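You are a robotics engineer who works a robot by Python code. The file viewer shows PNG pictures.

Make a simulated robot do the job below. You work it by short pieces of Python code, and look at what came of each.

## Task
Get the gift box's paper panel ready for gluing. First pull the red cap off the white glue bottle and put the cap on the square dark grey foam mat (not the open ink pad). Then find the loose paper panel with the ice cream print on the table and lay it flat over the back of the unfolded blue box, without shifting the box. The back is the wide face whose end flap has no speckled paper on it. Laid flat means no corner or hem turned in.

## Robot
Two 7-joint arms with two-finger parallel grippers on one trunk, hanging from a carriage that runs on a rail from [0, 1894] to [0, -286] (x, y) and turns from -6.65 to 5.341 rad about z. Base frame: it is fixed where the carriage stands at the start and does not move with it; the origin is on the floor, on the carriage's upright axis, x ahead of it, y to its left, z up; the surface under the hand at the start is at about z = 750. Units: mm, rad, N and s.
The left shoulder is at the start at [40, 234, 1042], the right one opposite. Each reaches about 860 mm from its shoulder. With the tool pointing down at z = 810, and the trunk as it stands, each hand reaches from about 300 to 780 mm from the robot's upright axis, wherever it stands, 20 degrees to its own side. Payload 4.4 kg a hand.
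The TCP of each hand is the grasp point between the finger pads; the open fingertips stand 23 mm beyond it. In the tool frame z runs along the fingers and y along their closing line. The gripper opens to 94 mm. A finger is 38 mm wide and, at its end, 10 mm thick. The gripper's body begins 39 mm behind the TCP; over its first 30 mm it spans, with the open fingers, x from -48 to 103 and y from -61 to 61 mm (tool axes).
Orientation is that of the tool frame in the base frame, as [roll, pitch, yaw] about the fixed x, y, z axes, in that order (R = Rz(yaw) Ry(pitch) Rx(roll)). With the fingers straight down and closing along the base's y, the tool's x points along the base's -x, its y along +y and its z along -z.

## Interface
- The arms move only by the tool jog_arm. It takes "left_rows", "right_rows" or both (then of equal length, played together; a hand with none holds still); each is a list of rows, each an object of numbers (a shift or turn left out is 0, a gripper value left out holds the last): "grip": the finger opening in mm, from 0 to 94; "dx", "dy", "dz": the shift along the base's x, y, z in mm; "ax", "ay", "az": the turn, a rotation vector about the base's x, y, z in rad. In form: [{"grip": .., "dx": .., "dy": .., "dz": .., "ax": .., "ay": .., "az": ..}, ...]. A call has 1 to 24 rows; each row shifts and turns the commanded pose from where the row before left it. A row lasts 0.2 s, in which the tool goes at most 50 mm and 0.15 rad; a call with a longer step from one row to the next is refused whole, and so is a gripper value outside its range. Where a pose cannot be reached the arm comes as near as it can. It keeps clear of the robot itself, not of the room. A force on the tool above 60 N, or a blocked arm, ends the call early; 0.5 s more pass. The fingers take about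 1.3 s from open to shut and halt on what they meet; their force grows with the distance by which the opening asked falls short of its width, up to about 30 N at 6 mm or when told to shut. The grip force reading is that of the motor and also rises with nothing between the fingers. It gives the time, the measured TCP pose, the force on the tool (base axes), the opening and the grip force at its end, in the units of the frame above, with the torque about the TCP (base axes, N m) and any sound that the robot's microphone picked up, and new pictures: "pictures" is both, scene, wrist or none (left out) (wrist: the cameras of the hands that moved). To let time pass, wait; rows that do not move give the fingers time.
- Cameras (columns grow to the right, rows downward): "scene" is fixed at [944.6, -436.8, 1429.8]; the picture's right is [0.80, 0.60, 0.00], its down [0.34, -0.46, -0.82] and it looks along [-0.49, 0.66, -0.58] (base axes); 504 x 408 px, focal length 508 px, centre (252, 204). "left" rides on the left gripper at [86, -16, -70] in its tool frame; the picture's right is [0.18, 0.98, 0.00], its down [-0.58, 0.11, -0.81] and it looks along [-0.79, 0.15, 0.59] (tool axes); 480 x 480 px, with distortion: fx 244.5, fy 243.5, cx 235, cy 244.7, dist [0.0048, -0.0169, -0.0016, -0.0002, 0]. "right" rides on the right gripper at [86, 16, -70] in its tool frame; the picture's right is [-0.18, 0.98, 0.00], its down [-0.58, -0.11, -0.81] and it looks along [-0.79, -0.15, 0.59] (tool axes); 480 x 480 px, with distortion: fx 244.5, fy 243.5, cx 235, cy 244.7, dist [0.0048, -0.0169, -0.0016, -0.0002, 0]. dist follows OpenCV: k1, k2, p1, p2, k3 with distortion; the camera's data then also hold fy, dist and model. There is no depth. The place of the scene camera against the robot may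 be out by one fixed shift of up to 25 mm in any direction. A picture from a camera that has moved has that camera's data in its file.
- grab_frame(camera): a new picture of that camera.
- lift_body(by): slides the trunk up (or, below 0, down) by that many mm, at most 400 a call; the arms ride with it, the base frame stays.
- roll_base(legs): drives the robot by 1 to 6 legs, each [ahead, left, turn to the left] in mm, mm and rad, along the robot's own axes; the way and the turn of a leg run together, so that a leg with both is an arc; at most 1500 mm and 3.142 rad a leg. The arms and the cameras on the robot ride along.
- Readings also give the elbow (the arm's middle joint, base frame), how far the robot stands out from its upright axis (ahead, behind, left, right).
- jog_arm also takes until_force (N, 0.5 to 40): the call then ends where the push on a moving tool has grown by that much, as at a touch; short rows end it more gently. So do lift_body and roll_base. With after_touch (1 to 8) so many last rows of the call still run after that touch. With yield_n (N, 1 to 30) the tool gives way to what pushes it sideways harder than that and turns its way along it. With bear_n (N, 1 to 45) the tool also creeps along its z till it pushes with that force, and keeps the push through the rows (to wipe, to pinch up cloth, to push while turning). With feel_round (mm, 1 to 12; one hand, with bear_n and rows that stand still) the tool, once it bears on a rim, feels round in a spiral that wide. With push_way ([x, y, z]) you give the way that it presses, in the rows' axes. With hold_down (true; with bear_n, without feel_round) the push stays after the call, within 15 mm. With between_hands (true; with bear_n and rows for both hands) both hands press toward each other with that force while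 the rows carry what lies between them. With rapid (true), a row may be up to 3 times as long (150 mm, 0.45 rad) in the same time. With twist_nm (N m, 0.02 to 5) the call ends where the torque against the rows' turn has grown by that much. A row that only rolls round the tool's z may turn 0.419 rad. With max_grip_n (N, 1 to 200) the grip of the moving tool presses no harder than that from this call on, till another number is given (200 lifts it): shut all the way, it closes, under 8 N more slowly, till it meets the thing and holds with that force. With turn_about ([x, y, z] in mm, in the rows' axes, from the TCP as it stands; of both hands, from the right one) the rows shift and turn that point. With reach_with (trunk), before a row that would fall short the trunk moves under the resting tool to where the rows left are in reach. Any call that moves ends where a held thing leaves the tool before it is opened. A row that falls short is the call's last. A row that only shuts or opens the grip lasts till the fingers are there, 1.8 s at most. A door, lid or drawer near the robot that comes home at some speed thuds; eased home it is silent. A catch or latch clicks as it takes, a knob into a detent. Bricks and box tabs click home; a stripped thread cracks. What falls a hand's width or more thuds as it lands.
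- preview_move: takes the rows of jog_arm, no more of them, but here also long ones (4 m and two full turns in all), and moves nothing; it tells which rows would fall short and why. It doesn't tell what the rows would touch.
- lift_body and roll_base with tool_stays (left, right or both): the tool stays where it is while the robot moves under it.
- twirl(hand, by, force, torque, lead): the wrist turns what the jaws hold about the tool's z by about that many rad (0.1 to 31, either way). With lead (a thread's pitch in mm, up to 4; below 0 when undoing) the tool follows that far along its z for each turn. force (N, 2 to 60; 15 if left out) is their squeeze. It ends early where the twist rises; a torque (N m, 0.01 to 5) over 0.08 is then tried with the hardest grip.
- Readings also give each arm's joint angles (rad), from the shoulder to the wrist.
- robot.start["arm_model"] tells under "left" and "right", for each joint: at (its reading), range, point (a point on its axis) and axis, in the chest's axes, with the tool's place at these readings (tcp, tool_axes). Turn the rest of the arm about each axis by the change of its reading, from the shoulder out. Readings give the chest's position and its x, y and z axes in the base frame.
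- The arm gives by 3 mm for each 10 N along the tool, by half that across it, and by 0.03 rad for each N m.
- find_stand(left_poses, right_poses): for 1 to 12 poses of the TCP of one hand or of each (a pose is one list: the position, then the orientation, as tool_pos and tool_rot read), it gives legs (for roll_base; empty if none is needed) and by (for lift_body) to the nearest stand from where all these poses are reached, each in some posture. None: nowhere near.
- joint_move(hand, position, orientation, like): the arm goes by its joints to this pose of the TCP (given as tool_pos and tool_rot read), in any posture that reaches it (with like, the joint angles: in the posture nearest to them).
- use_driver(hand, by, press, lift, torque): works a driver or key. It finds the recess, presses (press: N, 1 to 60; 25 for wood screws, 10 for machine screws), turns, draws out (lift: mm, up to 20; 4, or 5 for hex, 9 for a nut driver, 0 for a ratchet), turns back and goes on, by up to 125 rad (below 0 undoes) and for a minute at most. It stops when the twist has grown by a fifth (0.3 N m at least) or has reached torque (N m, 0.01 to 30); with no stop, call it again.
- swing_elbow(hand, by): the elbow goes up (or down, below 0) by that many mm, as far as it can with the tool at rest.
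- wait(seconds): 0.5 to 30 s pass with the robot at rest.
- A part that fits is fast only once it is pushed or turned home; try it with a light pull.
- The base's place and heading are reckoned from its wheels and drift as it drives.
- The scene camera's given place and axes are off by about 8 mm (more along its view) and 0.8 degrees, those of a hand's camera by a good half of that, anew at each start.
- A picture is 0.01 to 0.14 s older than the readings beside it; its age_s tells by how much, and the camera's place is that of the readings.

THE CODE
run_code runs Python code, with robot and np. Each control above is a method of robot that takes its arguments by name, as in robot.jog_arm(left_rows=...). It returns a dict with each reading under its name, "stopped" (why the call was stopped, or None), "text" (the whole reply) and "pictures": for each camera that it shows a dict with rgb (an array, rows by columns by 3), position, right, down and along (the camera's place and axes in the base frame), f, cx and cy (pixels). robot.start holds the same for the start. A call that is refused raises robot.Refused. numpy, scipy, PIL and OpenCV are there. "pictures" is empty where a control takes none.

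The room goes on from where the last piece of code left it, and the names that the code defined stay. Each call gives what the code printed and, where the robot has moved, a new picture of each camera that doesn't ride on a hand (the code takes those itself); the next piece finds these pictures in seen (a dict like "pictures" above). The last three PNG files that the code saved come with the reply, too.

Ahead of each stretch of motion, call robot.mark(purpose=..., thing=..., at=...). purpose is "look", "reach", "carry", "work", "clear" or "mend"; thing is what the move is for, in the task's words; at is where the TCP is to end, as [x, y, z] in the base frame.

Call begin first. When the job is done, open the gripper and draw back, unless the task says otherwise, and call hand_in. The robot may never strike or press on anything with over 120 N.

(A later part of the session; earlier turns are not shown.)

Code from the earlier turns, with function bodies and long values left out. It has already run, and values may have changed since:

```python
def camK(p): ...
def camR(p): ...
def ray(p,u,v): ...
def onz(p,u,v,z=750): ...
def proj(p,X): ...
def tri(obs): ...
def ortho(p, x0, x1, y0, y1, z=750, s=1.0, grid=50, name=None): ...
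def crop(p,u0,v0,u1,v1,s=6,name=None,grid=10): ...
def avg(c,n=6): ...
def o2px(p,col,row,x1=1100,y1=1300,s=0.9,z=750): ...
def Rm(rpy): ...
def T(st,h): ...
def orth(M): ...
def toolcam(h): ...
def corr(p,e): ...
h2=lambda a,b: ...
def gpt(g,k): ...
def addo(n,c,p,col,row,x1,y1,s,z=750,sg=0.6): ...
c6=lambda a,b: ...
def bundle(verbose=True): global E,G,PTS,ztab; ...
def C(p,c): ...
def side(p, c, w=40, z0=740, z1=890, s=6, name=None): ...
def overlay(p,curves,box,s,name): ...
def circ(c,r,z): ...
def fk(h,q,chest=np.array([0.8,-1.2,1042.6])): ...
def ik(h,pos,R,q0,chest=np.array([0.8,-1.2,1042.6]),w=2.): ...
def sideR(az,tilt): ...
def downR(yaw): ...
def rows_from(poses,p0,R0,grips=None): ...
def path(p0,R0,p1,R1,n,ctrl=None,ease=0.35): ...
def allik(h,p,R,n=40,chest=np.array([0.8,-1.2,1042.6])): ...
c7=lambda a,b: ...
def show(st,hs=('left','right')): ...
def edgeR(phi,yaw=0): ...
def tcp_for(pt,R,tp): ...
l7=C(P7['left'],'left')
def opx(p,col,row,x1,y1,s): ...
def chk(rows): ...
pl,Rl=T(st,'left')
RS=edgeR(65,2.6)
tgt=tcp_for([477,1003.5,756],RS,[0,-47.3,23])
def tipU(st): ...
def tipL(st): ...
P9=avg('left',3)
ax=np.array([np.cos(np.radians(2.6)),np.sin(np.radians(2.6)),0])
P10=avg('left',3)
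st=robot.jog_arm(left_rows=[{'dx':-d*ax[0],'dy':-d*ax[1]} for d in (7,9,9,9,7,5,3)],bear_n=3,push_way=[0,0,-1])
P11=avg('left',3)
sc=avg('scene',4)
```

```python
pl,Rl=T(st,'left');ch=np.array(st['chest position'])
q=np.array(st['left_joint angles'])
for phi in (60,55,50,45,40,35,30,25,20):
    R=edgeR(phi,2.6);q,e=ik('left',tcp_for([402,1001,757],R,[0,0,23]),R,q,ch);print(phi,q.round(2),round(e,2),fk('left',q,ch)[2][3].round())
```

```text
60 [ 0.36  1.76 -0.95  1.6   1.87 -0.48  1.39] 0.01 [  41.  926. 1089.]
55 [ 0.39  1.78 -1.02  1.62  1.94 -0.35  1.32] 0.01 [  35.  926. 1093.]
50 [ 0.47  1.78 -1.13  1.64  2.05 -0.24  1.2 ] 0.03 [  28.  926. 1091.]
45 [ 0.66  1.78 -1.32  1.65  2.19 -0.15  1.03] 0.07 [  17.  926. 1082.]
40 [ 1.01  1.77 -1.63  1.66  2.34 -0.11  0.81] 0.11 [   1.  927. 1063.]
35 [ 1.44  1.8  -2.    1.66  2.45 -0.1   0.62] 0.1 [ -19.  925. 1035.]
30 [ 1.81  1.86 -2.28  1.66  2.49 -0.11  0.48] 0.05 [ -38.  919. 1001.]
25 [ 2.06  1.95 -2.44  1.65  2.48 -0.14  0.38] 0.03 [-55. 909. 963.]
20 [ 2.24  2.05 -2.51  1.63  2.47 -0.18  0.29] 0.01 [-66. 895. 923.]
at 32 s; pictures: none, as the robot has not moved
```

```python
RG=edgeR(45,2.6);tg=tcp_for([403,1001,757],RG,[0,0,23])
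robot.mark(purpose='reach',thing='paper panel with the ice cream print',at=tg.tolist())
Lp=path(pl,Rl,tg,RG,6)
for p_,R_ in Lp: print((p_+R_@[0,-47,23]).round(1),(p_+R_@[0,-26,23]).round(1),(p_+R_@[0,26,23]).round(1))
st=robot.jog_arm(left_rows=rows_from(Lp,pl,Rl,[None,None,85,72,60,52]));show(st,['left']);print(tipU(st),tipL(st))
P12=avg('left',3);S12=st;crop(P12,0,0,480,480,s=2,name='a.png',grid=0)
ortho(C(P12,'left'),350,650,880,1130,z=751,s=3.5,name='b.png',grid=20)
```

```text
[ 407.5 1002.9  755.4] [ 388.9 1002.   745.6] [342.9 999.7 721.5]
[ 413.3 1002.8  762. ] [ 395.3 1001.9  751.2] [350.7 999.8 724.5]
[ 420.5 1002.7  770.6] [ 403.3 1001.9  758.5] [360.9 999.9 728.5]
[ 427.4 1002.6  779.1] [ 411.2 1001.9  765.7] [ 371.1 1000.   732.7]
[ 432.6 1002.6  785.6] [ 417.2 1001.9  771.4] [ 379.  1000.1  736.1]
[ 436.2 1002.5  790.2] [ 421.4 1001.8  775.4] [ 384.6 1000.2  738.6]
t 33.8 stopped None
left [387.5, 999.0, 772.7] [-2.36, 0.004, -1.523] F [-0.4, -0.2, 0.2] M [0.02, 0.0, 0.0] w 69.3 g 0.0 q [0.62, 1.775, -1.292, 1.656, 2.185, -0.138, 1.038]
   robot x, y, heading: [0.1, 319.1, -0.003]
   chest position: [-0.4, 319.2, 1040.1]
[ 428.25071451 1000.91685172  780.78253958] [379.10893584 998.76175037 731.96726403]
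at 34 s; pictures: scene, a.png, b.png
```

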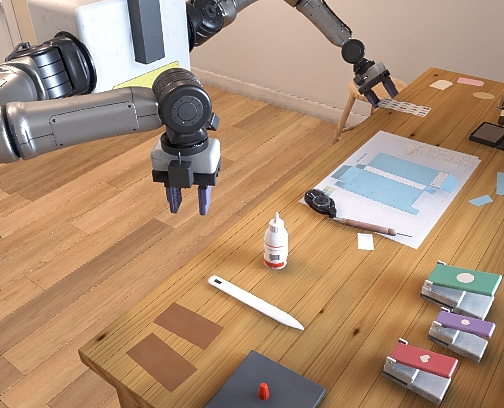

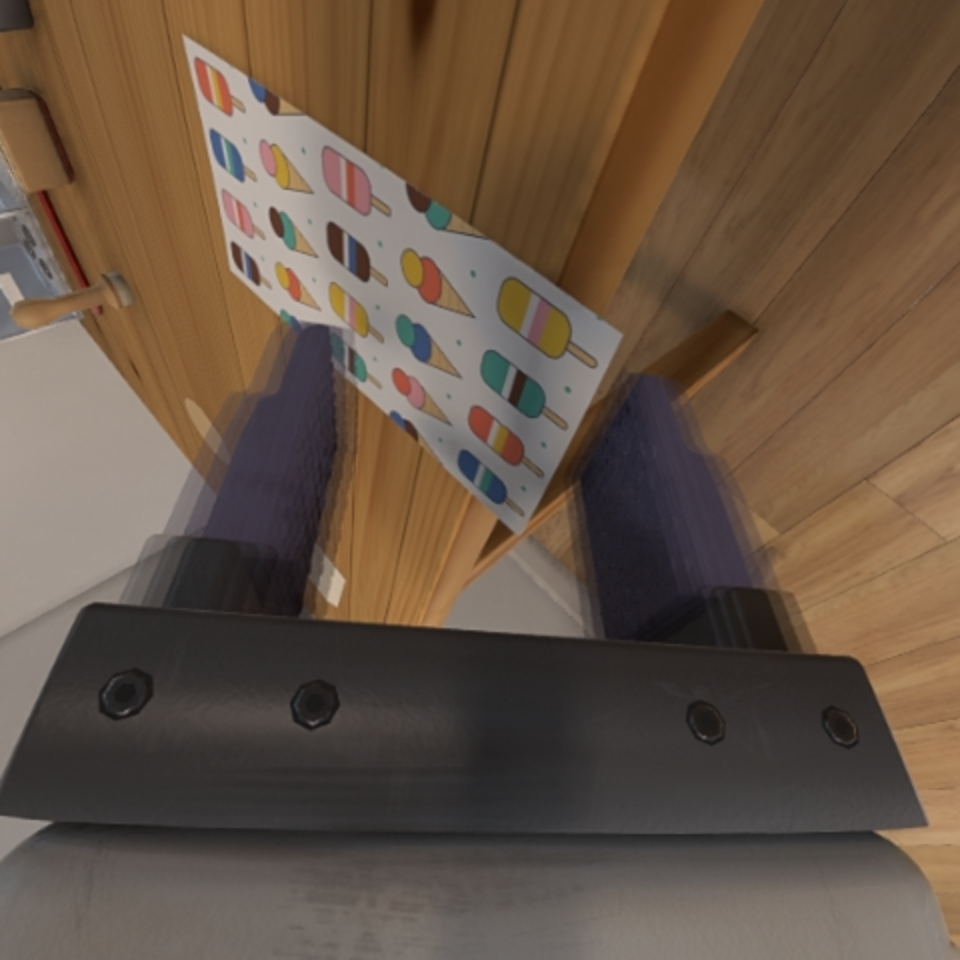

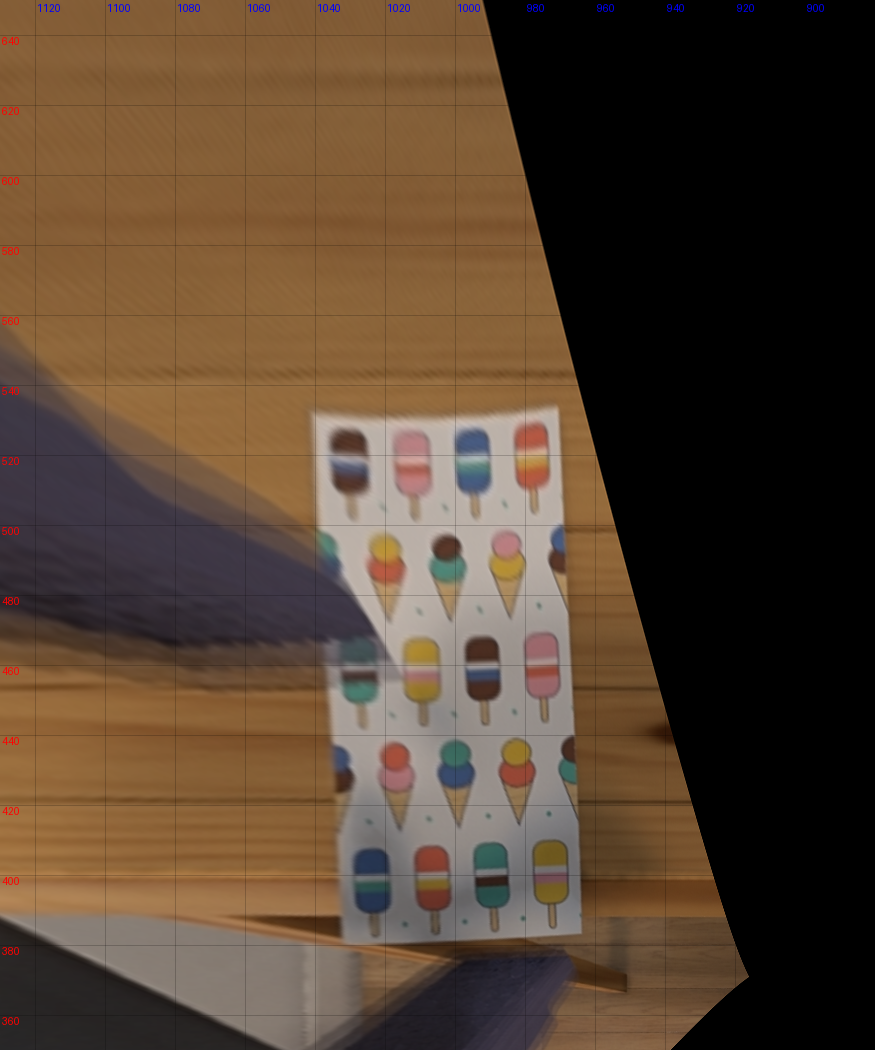

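```python
st=robot.jog_arm(left_rows=[{'grip':0}]);show(st,['left']);print(tipU(st),tipL(st))
P13=avg('left',3);S13=st;crop(P13,0,0,480,480,s=2,name='a.png',grid=0)
ortho(C(P13,'left'),350,650,880,1130,z=751,s=3.5,name='b.png',grid=20)
sc=avg('scene',4);crop(sc,340,60,470,150,s=8,name='c.png')
```

```text
t 36.6 stopped None
left [387.1, 998.5, 772.7] [-2.36, 0.002, -1.523] F [-0.4, -0.8, 0.3] M [0.0, 0.0, 0.01] w 1.3 g 28.9 q [0.62, 1.777, -1.293, 1.658, 2.185, -0.138, 1.038]
   robot x, y, heading: [0.1, 319.1, -0.003]
   chest position: [-0.4, 319.2, 1040.1]
[403.74226717 999.3278165  756.83266994] [402.82050312 999.28555955 755.91693777]
at 37 s; pictures: scene, a.png, b.png, c.png
```

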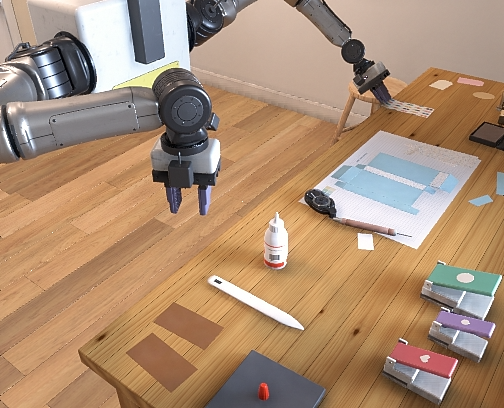

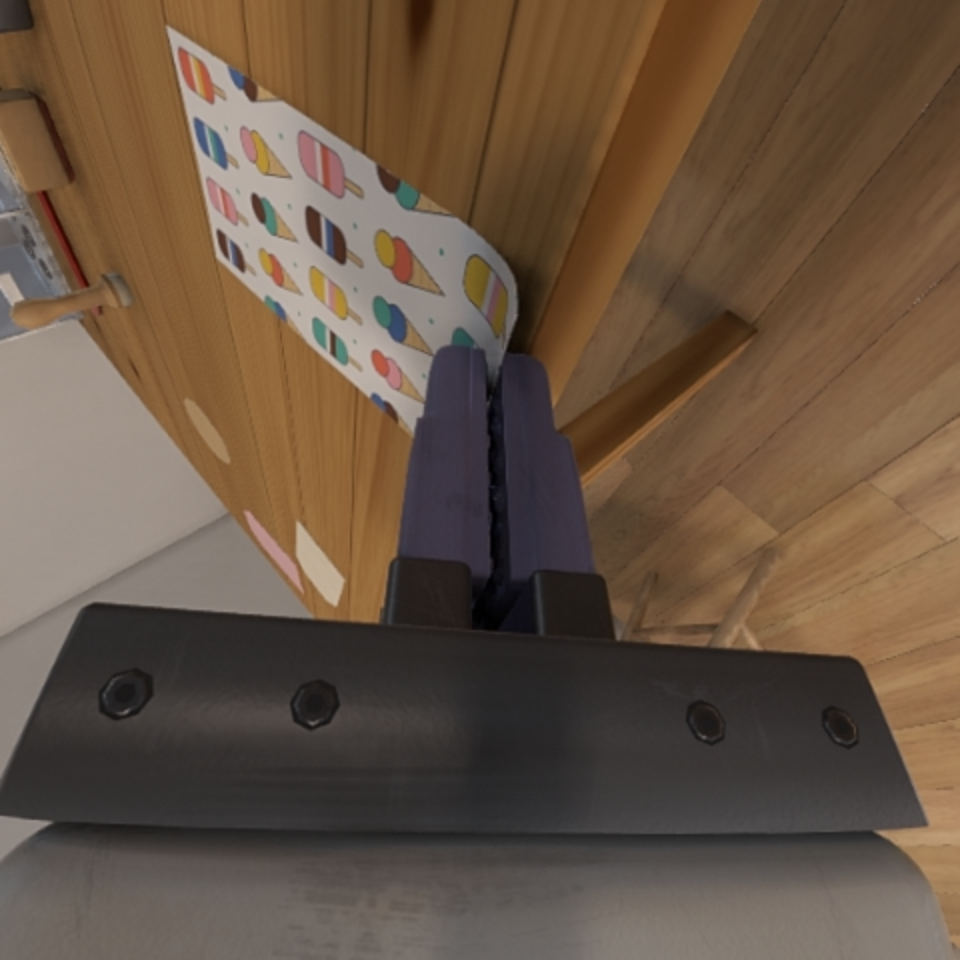

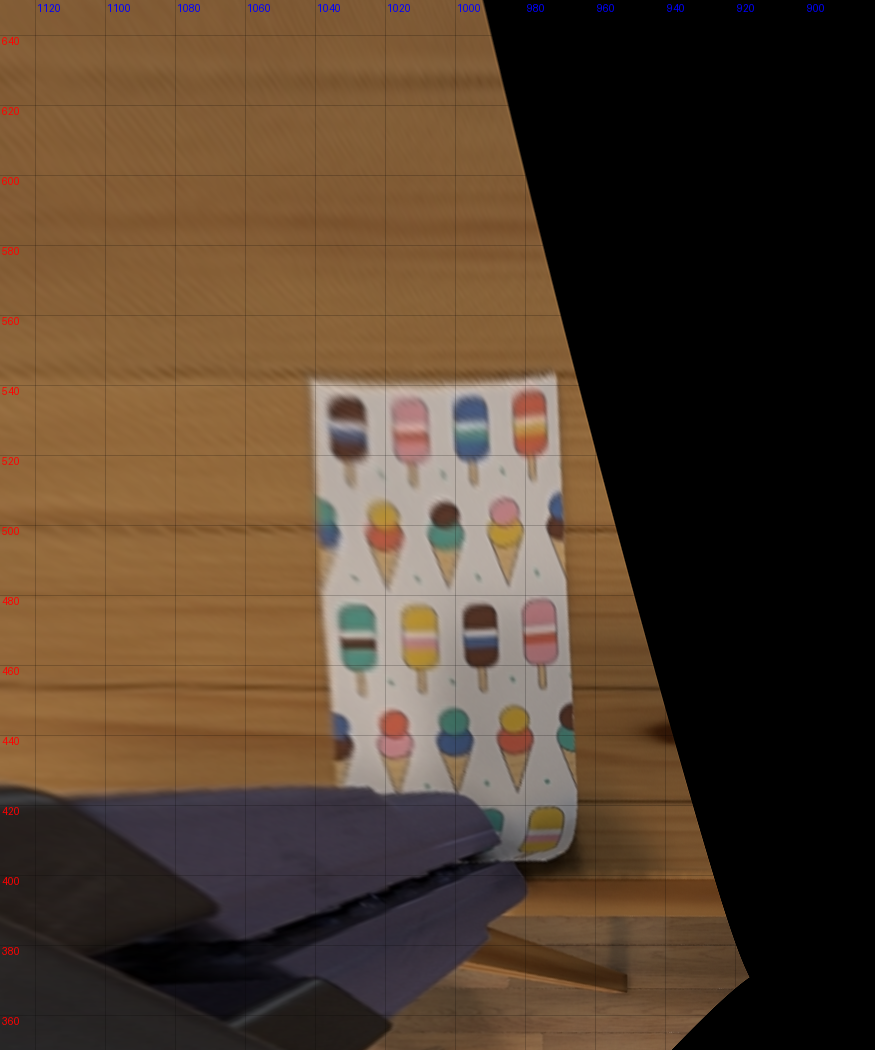

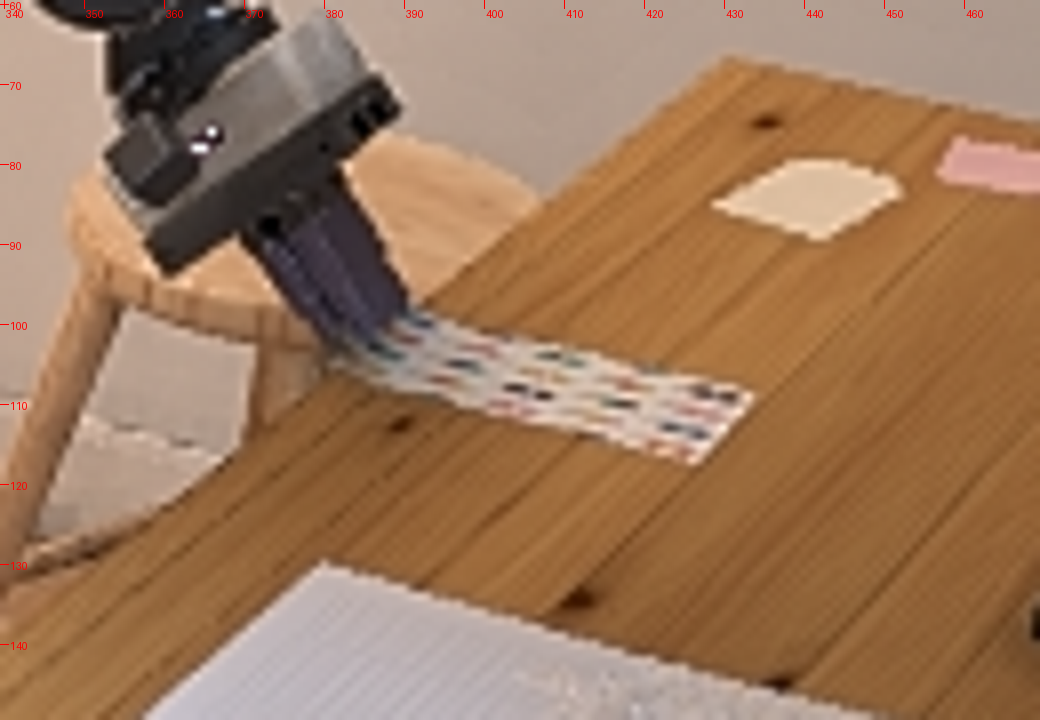

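```python
pl,Rl=T(st,'left');R1=edgeR(45,1.5)
t1=tcp_for([490,960,915],R1,[0,0,23])
robot.mark(purpose='carry',thing='paper panel to the back of the unfolded blue box',at=tcp_for([538,551.6,763],edgeR(45),[0,0,23]).tolist())
Lp=path(pl,Rl,t1,R1,9,ctrl=pl+[45,3,135])
st=robot.jog_arm(left_rows=rows_from(Lp,pl,Rl));show(st,['left']);print(tipU(st),tipL(st))
P14=avg('left',1);S14=st;crop(P14,0,0,480,480,s=2,name='a.png',grid=0)
sc14=avg('scene',4);crop(sc14,350,10,480,130,s=8,name='c.png')
```

```text
t 38.8 stopped None
left [473.7, 959.5, 930.4] [-2.357, -0.006, -1.545] F [0.1, 0.5, -0.6] M [0.03, -0.01, 0.02] w 1.3 g 15.0 q [0.279, 1.836, -0.546, 1.682, 1.813, -0.513, 1.566]
   robot x, y, heading: [0.0, 319.1, -0.003]
   chest position: [-0.1, 318.0, 1040.8]
[490.40722805 959.83614591 914.58298268] [489.4876973  959.80690734 913.66450115]
at 40 s; pictures: scene, a.png, c.png
```

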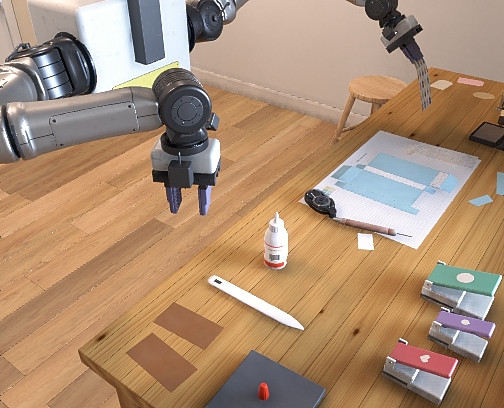

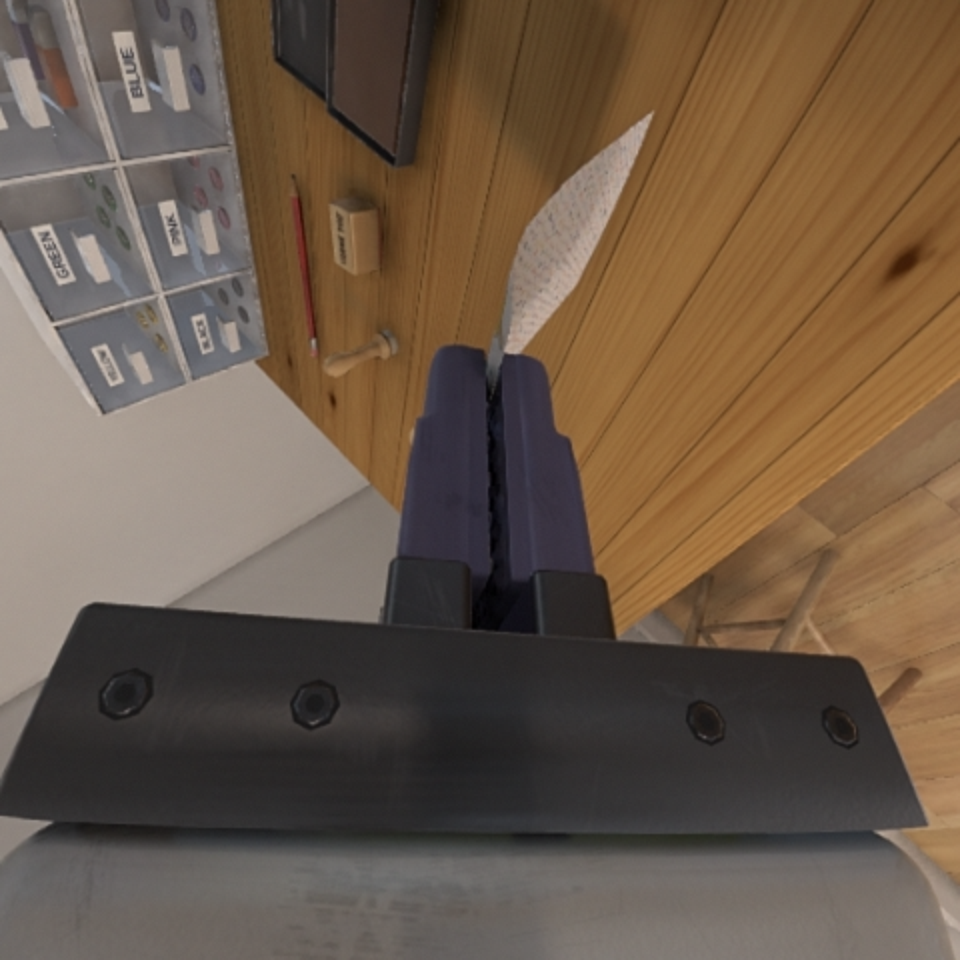

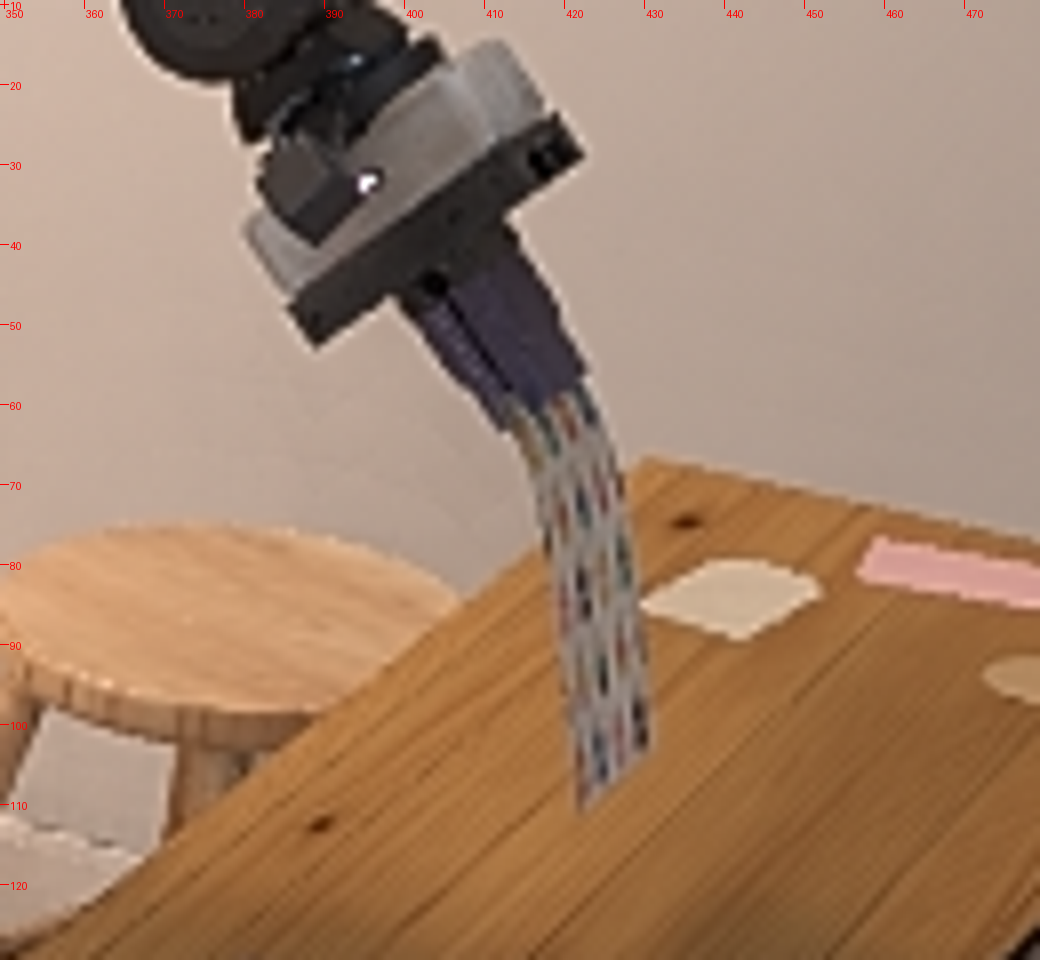

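```python
l14=C(P14,'left');s14=C(sc14,'scene');pl,Rl=T(st,'left');tip=pl+Rl@[0,0,23]
c8=lambda a,b:(350+a/8-.5,10+b/8-.5)
for a,b in [((654,111),(580,815)),((573,290),(652,748))]:
    X,e=tri([(l14,*h2(*a)),(s14,*c8(*b))]);print((X-tip).round(1),e)
from scipy.optimize import minimize
Lf=139.;n=28;ds=Lf/n
def shape(th): return np.cumsum(np.cos(th))*ds,np.cumsum(np.sin(th))*ds
def solve(Lg,h=None,xe=None,th0=None,phi=45):
    def en(th):
        k=np.diff(np.r_[-np.radians(phi),th]);k[0]*=np.sqrt(2);x,z=shape(th)
        return (0.5*Lg**3*np.sum(k**2)/ds+np.sum(z-.5*ds*np.sin(th))*ds)/1e4
    cons=[]
    if h is not None: cons.append({'type':'ineq','fun':lambda th:(shape(th)[1]+h)/50})
    s=minimize(en,np.full(n,-1.) if th0 is None else th0,constraints=cons,method='SLSQP',options={'maxiter':500,'ftol':1e-12});return s.x
for Lg in (45,55,65,75):
    th=solve(Lg);x,z=shape(th);print(Lg,x[-1].round(1),z[-1].round(1),np.degrees(th[-1]).round())
th=None
for h in (130,120,110,100,90,80,70,60,50,40,30,20,15,10,6):
    th=solve(55,h,th0=th);x,z=shape(th);print(h,x[-1].round(1),np.degrees(th[-1]).round())
```

```text
[  50.   -32.7 -129.2] [0.028345905116850905, 0.028345905116849566]
[  51.1   38.1 -128.2] [1.4970327055905486, 1.4970327055906387]
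45 25.5 -134.5 -87.0
55 37.2 -132.0 -82.0
65 49.2 -128.5 -76.0
75 59.8 -124.4 -70.0
130 45.1 -76.0
120 69.4 -58.0
110 84.2 -45.0
100 95.0 -34.0
90 103.3 -24.0
80 109.8 -16.0
70 114.9 -8.0
60 118.9 -1.0
50 123.4 -0.0
40 127.5 -0.0
30 131.0 0.0
20 134.0 0.0
15 135.3 0.0
10 136.6 0.0
6 137.6 0.0
at 40 s; pictures: none, as the robot has not moved
```

```python
th=None;TAB=[]
for h in (128,125,120,115,110,100,90,80,70,60,50,40,30,20,15,10,6):
    th=solve(66,h,th0=th);x,z=shape(th);TAB.append((h,x[-1]))
print(np.round(TAB,1).tolist())
R1=edgeR(45,0);t1=tcp_for([624,551.3,892],R1,[0,0,23])
Lp=path(pl,Rl,t1,R1,18,ctrl=[590,720,945],ease=0.75)
lr=rows_from(Lp,pl,Rl);print(chk(lr))
pv=robot.preview_move(left_rows=lr+[{'dx':-50,'dz':-40},{'dx':-33,'dz':-85},{'dx':-40,'dz':30}])['text'];print(pv)
if 'every row' in pv:
    st=robot.jog_arm(left_rows=lr);show(st,['left']);print(tipU(st),tipL(st))
    sc15=avg('scene',4);P15=avg('left',3);S15=st;crop(P15,0,0,480,480,s=2,name='a.png',grid=0)
    ortho(C(P15,'left'),460,760,460,720,z=753.3,s=3.5,name='b.png',grid=20)
    crop(sc15,310,90,470,230,s=7,name='c.png')
```

```text
[[128.0, 50.6], [125.0, 58.7], [120.0, 69.3], [115.0, 77.7], [110.0, 84.8], [100.0, 96.0], [90.0, 104.7], [80.0, 111.6], [70.0, 117.0], [60.0, 121.2], [50.0, 124.4], [40.0, 128.0], [30.0, 131.3], [20.0, 134.1], [15.0, 135.4], [10.0, 136.6], [6.0, 137.6]]
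(np.float64(42.357629529982525), np.float64(0.0025535973942901156))
every row is in reach
t 44.0 stopped None
left [607.1, 552.3, 907.2] [-2.355, 0.004, -1.568] F [-0.5, -0.1, 1.6] M [0.01, 0.01, 0.0] w 1.3 g 15.4 q [0.902, 0.66, -0.707, 1.93, 0.564, -1.562, 2.34]
   robot x, y, heading: [0.1, 319.1, -0.003]
   chest position: [-0.2, 319.4, 1042.2]
[623.84169897 552.40995086 891.41627653] [622.92355212 552.41106476 890.49594771]
at 44 s; pictures: scene, a.png, b.png, c.png
```

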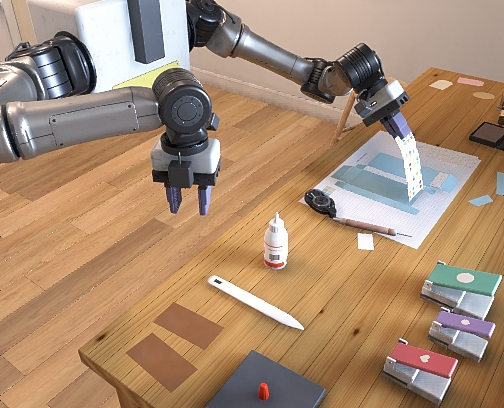

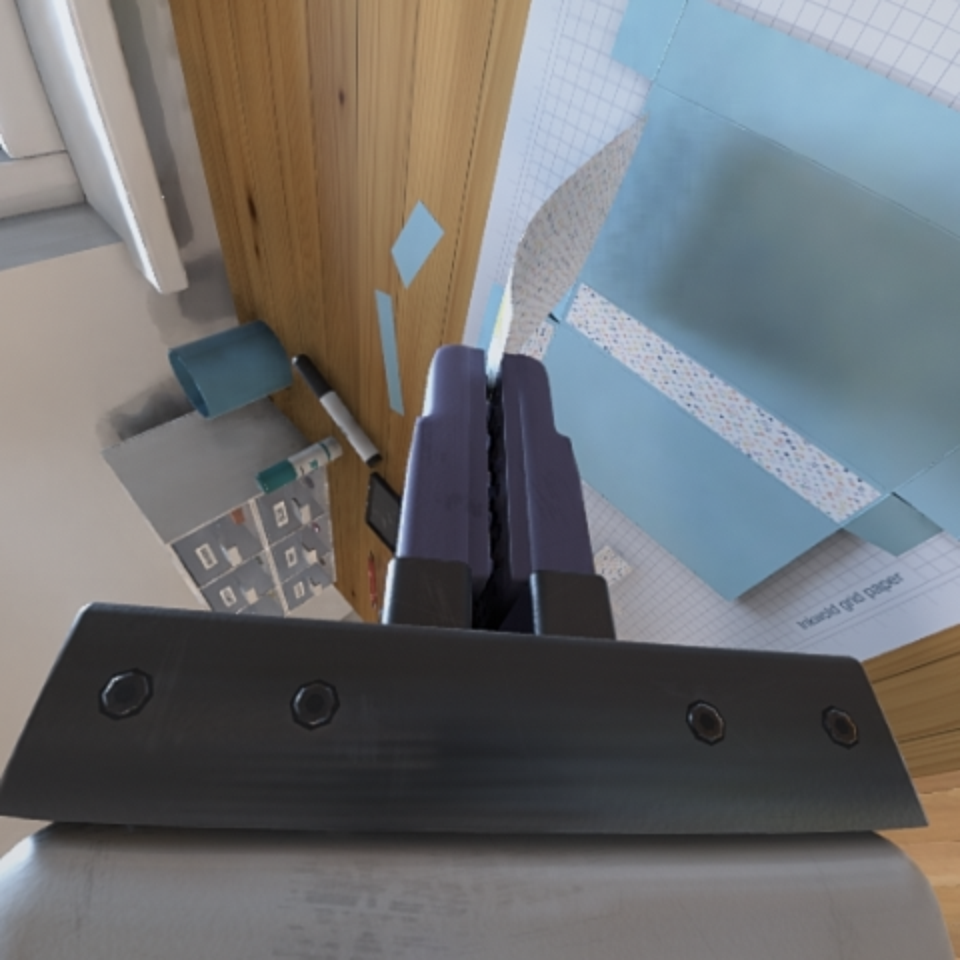

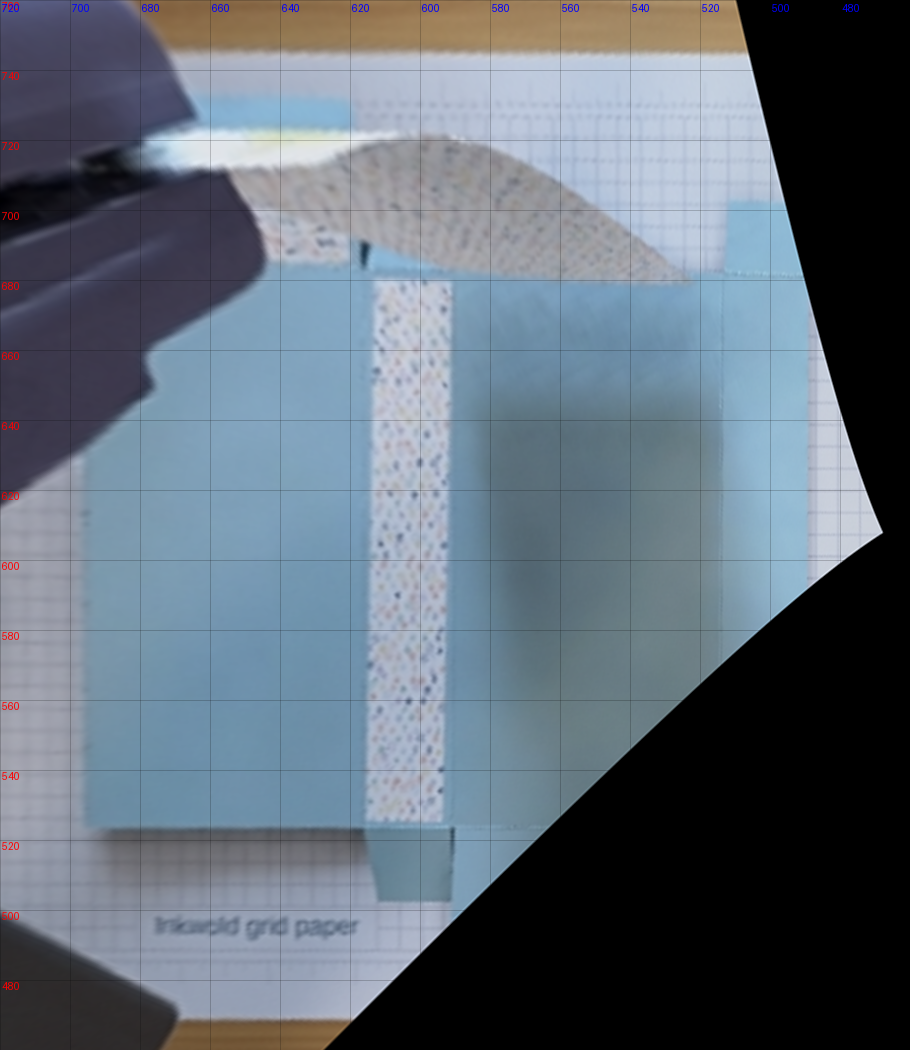

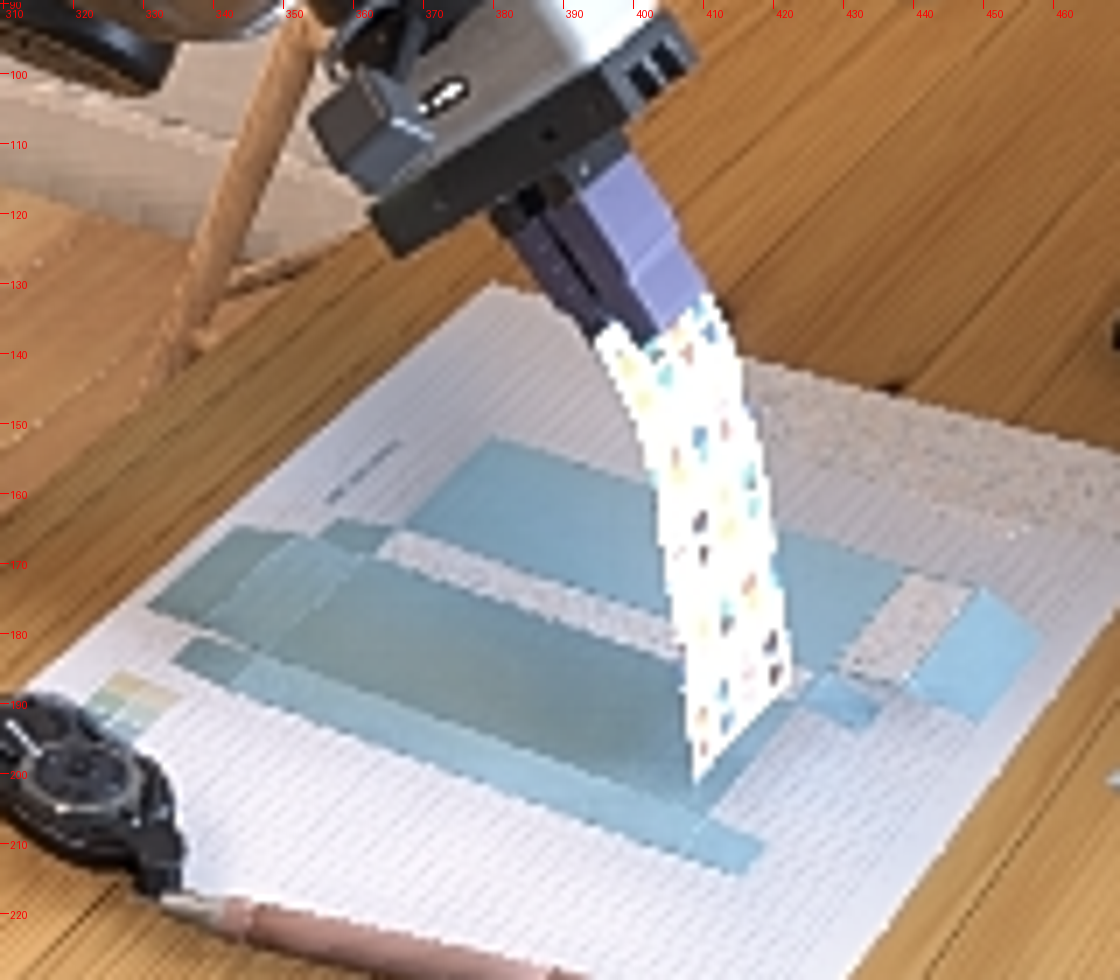

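```python
l15=C(P15,'left');s15=C(sc15,'scene');pl,Rl=T(st,'left');tip=pl+Rl@[0,0,23]
c7=lambda a,b:(310+a/7-.5,90+b/7-.5)
for nme,a,b in [('paper',(647,116),(694,787)),('farR',(654,84),(690,824)),('nearL',(893,492),(377,558)),('frontcorner',(729,601),(492,436))]:
    X,e=tri([(l15,*h2(*a)),(s15,*c7(*b))]);print(nme,X.round(1),np.round(e,1))
for nme,a,b in [('farR',(654,84),(173,303)),('nearL',(893,492),(389,588)),('stripfar',(581,283),(47,418)),('stripnear',(881,493),(381,592))]:
    X,e=tri([(l15,*h2(*a)),(l7,*h2(*b))]);print(nme,X.round(1),np.round(e,1))
print(tip,l15['position'],l7['position'])
```

```text
paper [674.6 520.4 758.9] [2.1 2.1]
farR [679.2 512.2 751.6] [3.2 3.2]
nearL [525.3 590.8 753.8] [1.8 1.8]
frontcorner [524.2 692.1 755.8] [0.4 0.4]
farR [681.3 513.8 753.2] [0.1 0.1]
nearL [523.3 590.5 753.2] [0.1 0.1]
stripfar [679.2 591.  754.4] [0.1 0.1]
stripnear [525.5 593.4 753.4] [0.2 0.2]
[623.38262554 552.41050781 890.95611212] [575.57766776 471.35392618 961.28720617] [503.76528485 637.30123751 946.65731094]
at 44 s; pictures: none, as the robot has not moved
```

```python
R1=edgeR(45,-0.2);hs=[132,128,124,119,112,103,92,80,67,54,43,36]
TH,TX=np.array(TAB)[::-1].T
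pts=[[675.5-np.interp(h,TH,TX),np.interp(h,[15,128],[551.3,549.5]),753.8+h] for h in hs]
Lp=[(tcp_for(p_,R1,[0,0,23]),R1) for p_ in pts]
st=robot.jog_arm(left_rows=rows_from(Lp,pl,Rl));show(st,['left']);print(tipU(st),tipL(st),st['left_elbow'])
sc16=avg('scene',4);P16=avg('left',3);S16=st;crop(P16,0,0,480,480,s=2,name='a.png',grid=0)
ortho(C(P16,'left'),460,760,460,720,z=753.5,s=3.5,name='b.png',grid=20)
crop(sc16,310,90,470,230,s=7,name='c.png')
```

```text
t 46.7 stopped None
left [529.8, 551.0, 807.9] [-2.362, -0.001, -1.578] F [-0.9, -0.3, 0.2] M [-0.04, 0.04, -0.01] w 1.3 g 15.2 q [0.62, 0.771, -0.749, 2.14, 0.412, -1.456, 2.482]
   robot x, y, heading: [0.0, 319.1, -0.003]
   chest position: [-0.4, 319.3, 1042.0]
[546.43049869 550.86429618 791.99935228] [545.50595615 550.87004249 791.08546604] [226.9, 800.6, 825.2]
at 47 s; pictures: scene, a.png, b.png, c.png
```

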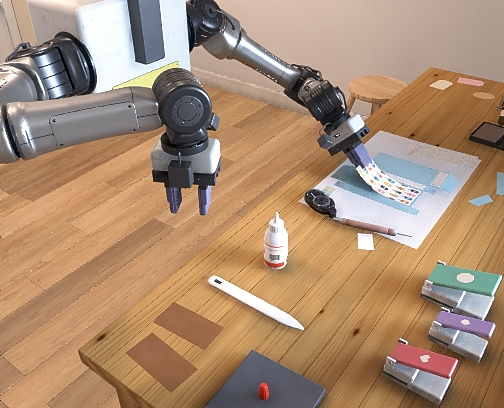

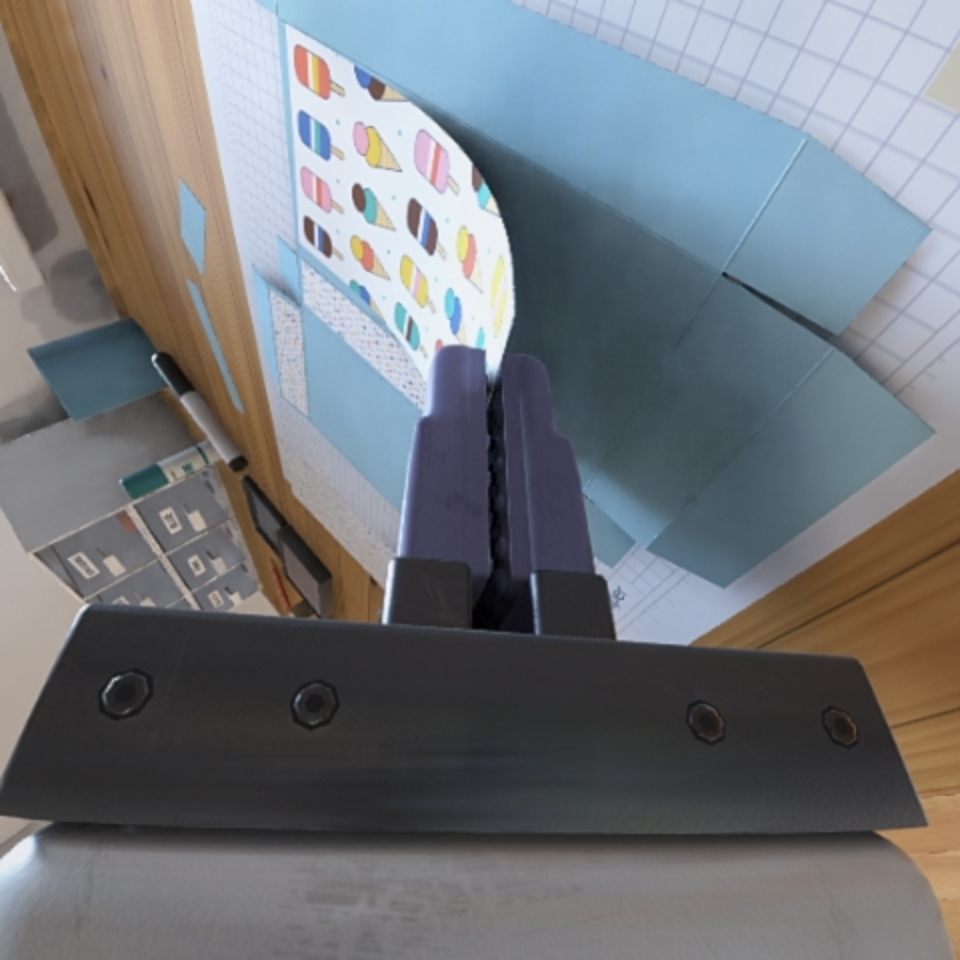

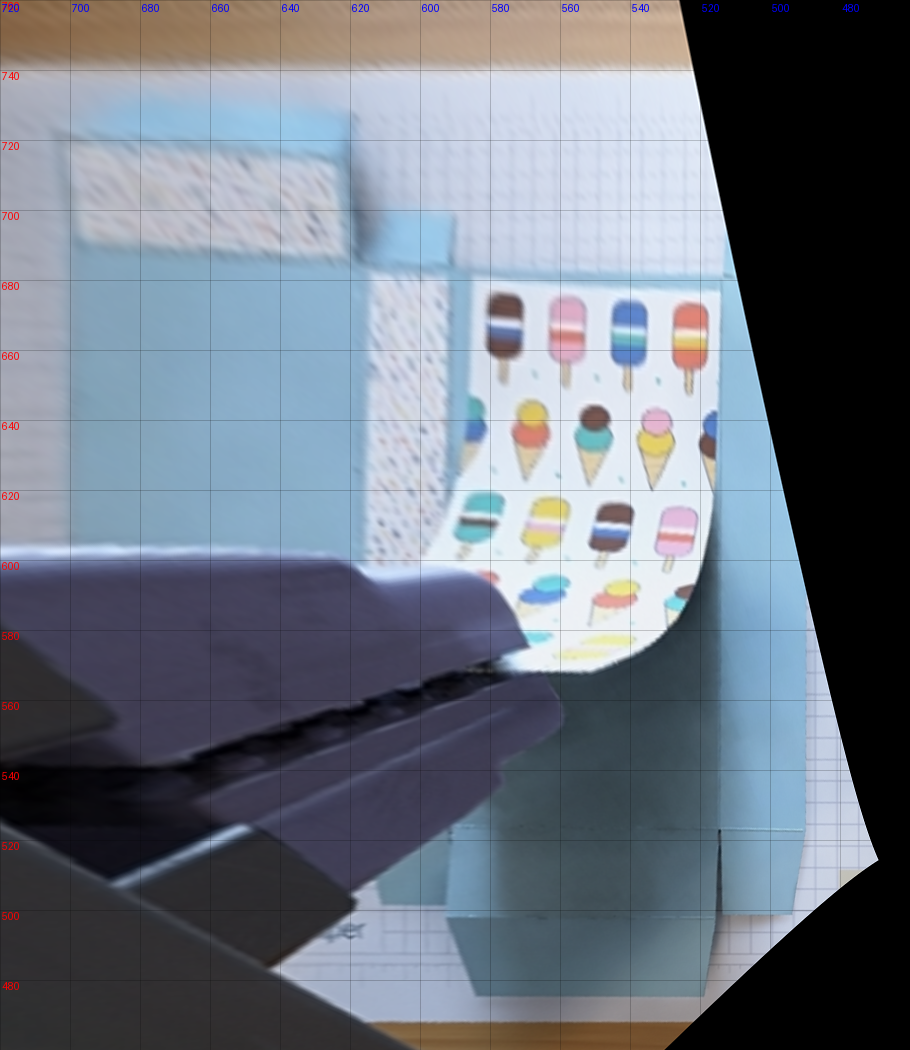

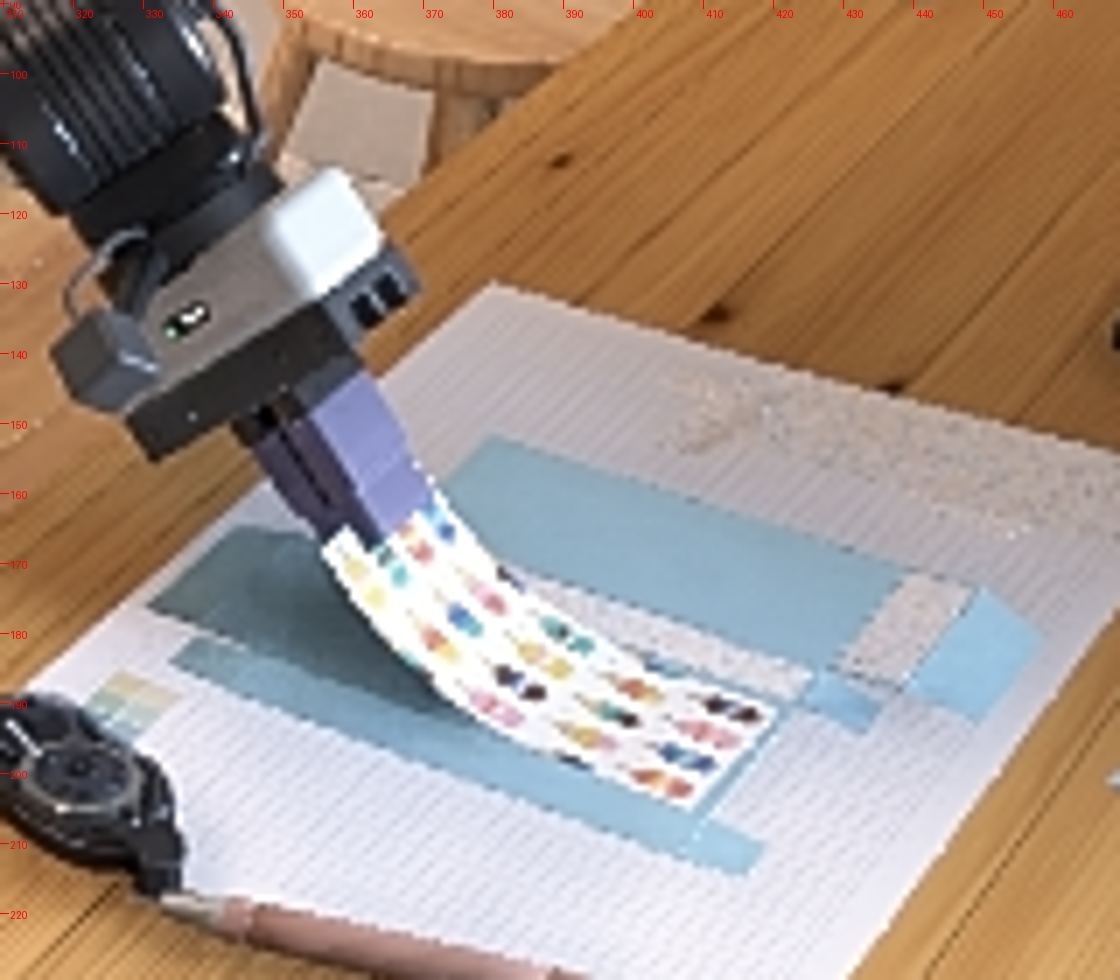

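```python
pl,Rl=T(st,'left');R1=edgeR(45,0.3)
Lp=path(pl,Rl,tcp_for([540.6,552.0,769],R1,[0,0,23]),R1,5)
st=robot.jog_arm(left_rows=rows_from(Lp,pl,Rl));show(st,['left']);print(tipU(st),tipL(st),st['left_elbow'])
sc17=avg('scene',4);P17=avg('left',3);S17=st;crop(P17,0,0,480,480,s=2,name='a.png',grid=0)
ortho(C(P17,'left'),460,760,460,720,z=753.5,s=3.5,name='b.png',grid=20)
crop(sc17,310,90,470,230,s=7,name='c.png')
```

```text
t 48.0 stopped None
left [525.0, 551.1, 785.2] [-2.355, 0.003, -1.569] F [-0.5, 0.0, 0.2] M [0.01, -0.02, 0.03] w 1.3 g 15.2 q [0.567, 0.771, -0.759, 2.135, 0.351, -1.417, 2.498]
   robot x, y, heading: [0.1, 319.1, -0.003]
   chest position: [-0.4, 319.1, 1042.0]
[541.7418289  551.17742538 769.41622129] [540.82368528 551.1785371  768.49588925] [216.2, 795.6, 812.8]
at 48 s; pictures: scene, a.png, b.png, c.png
```

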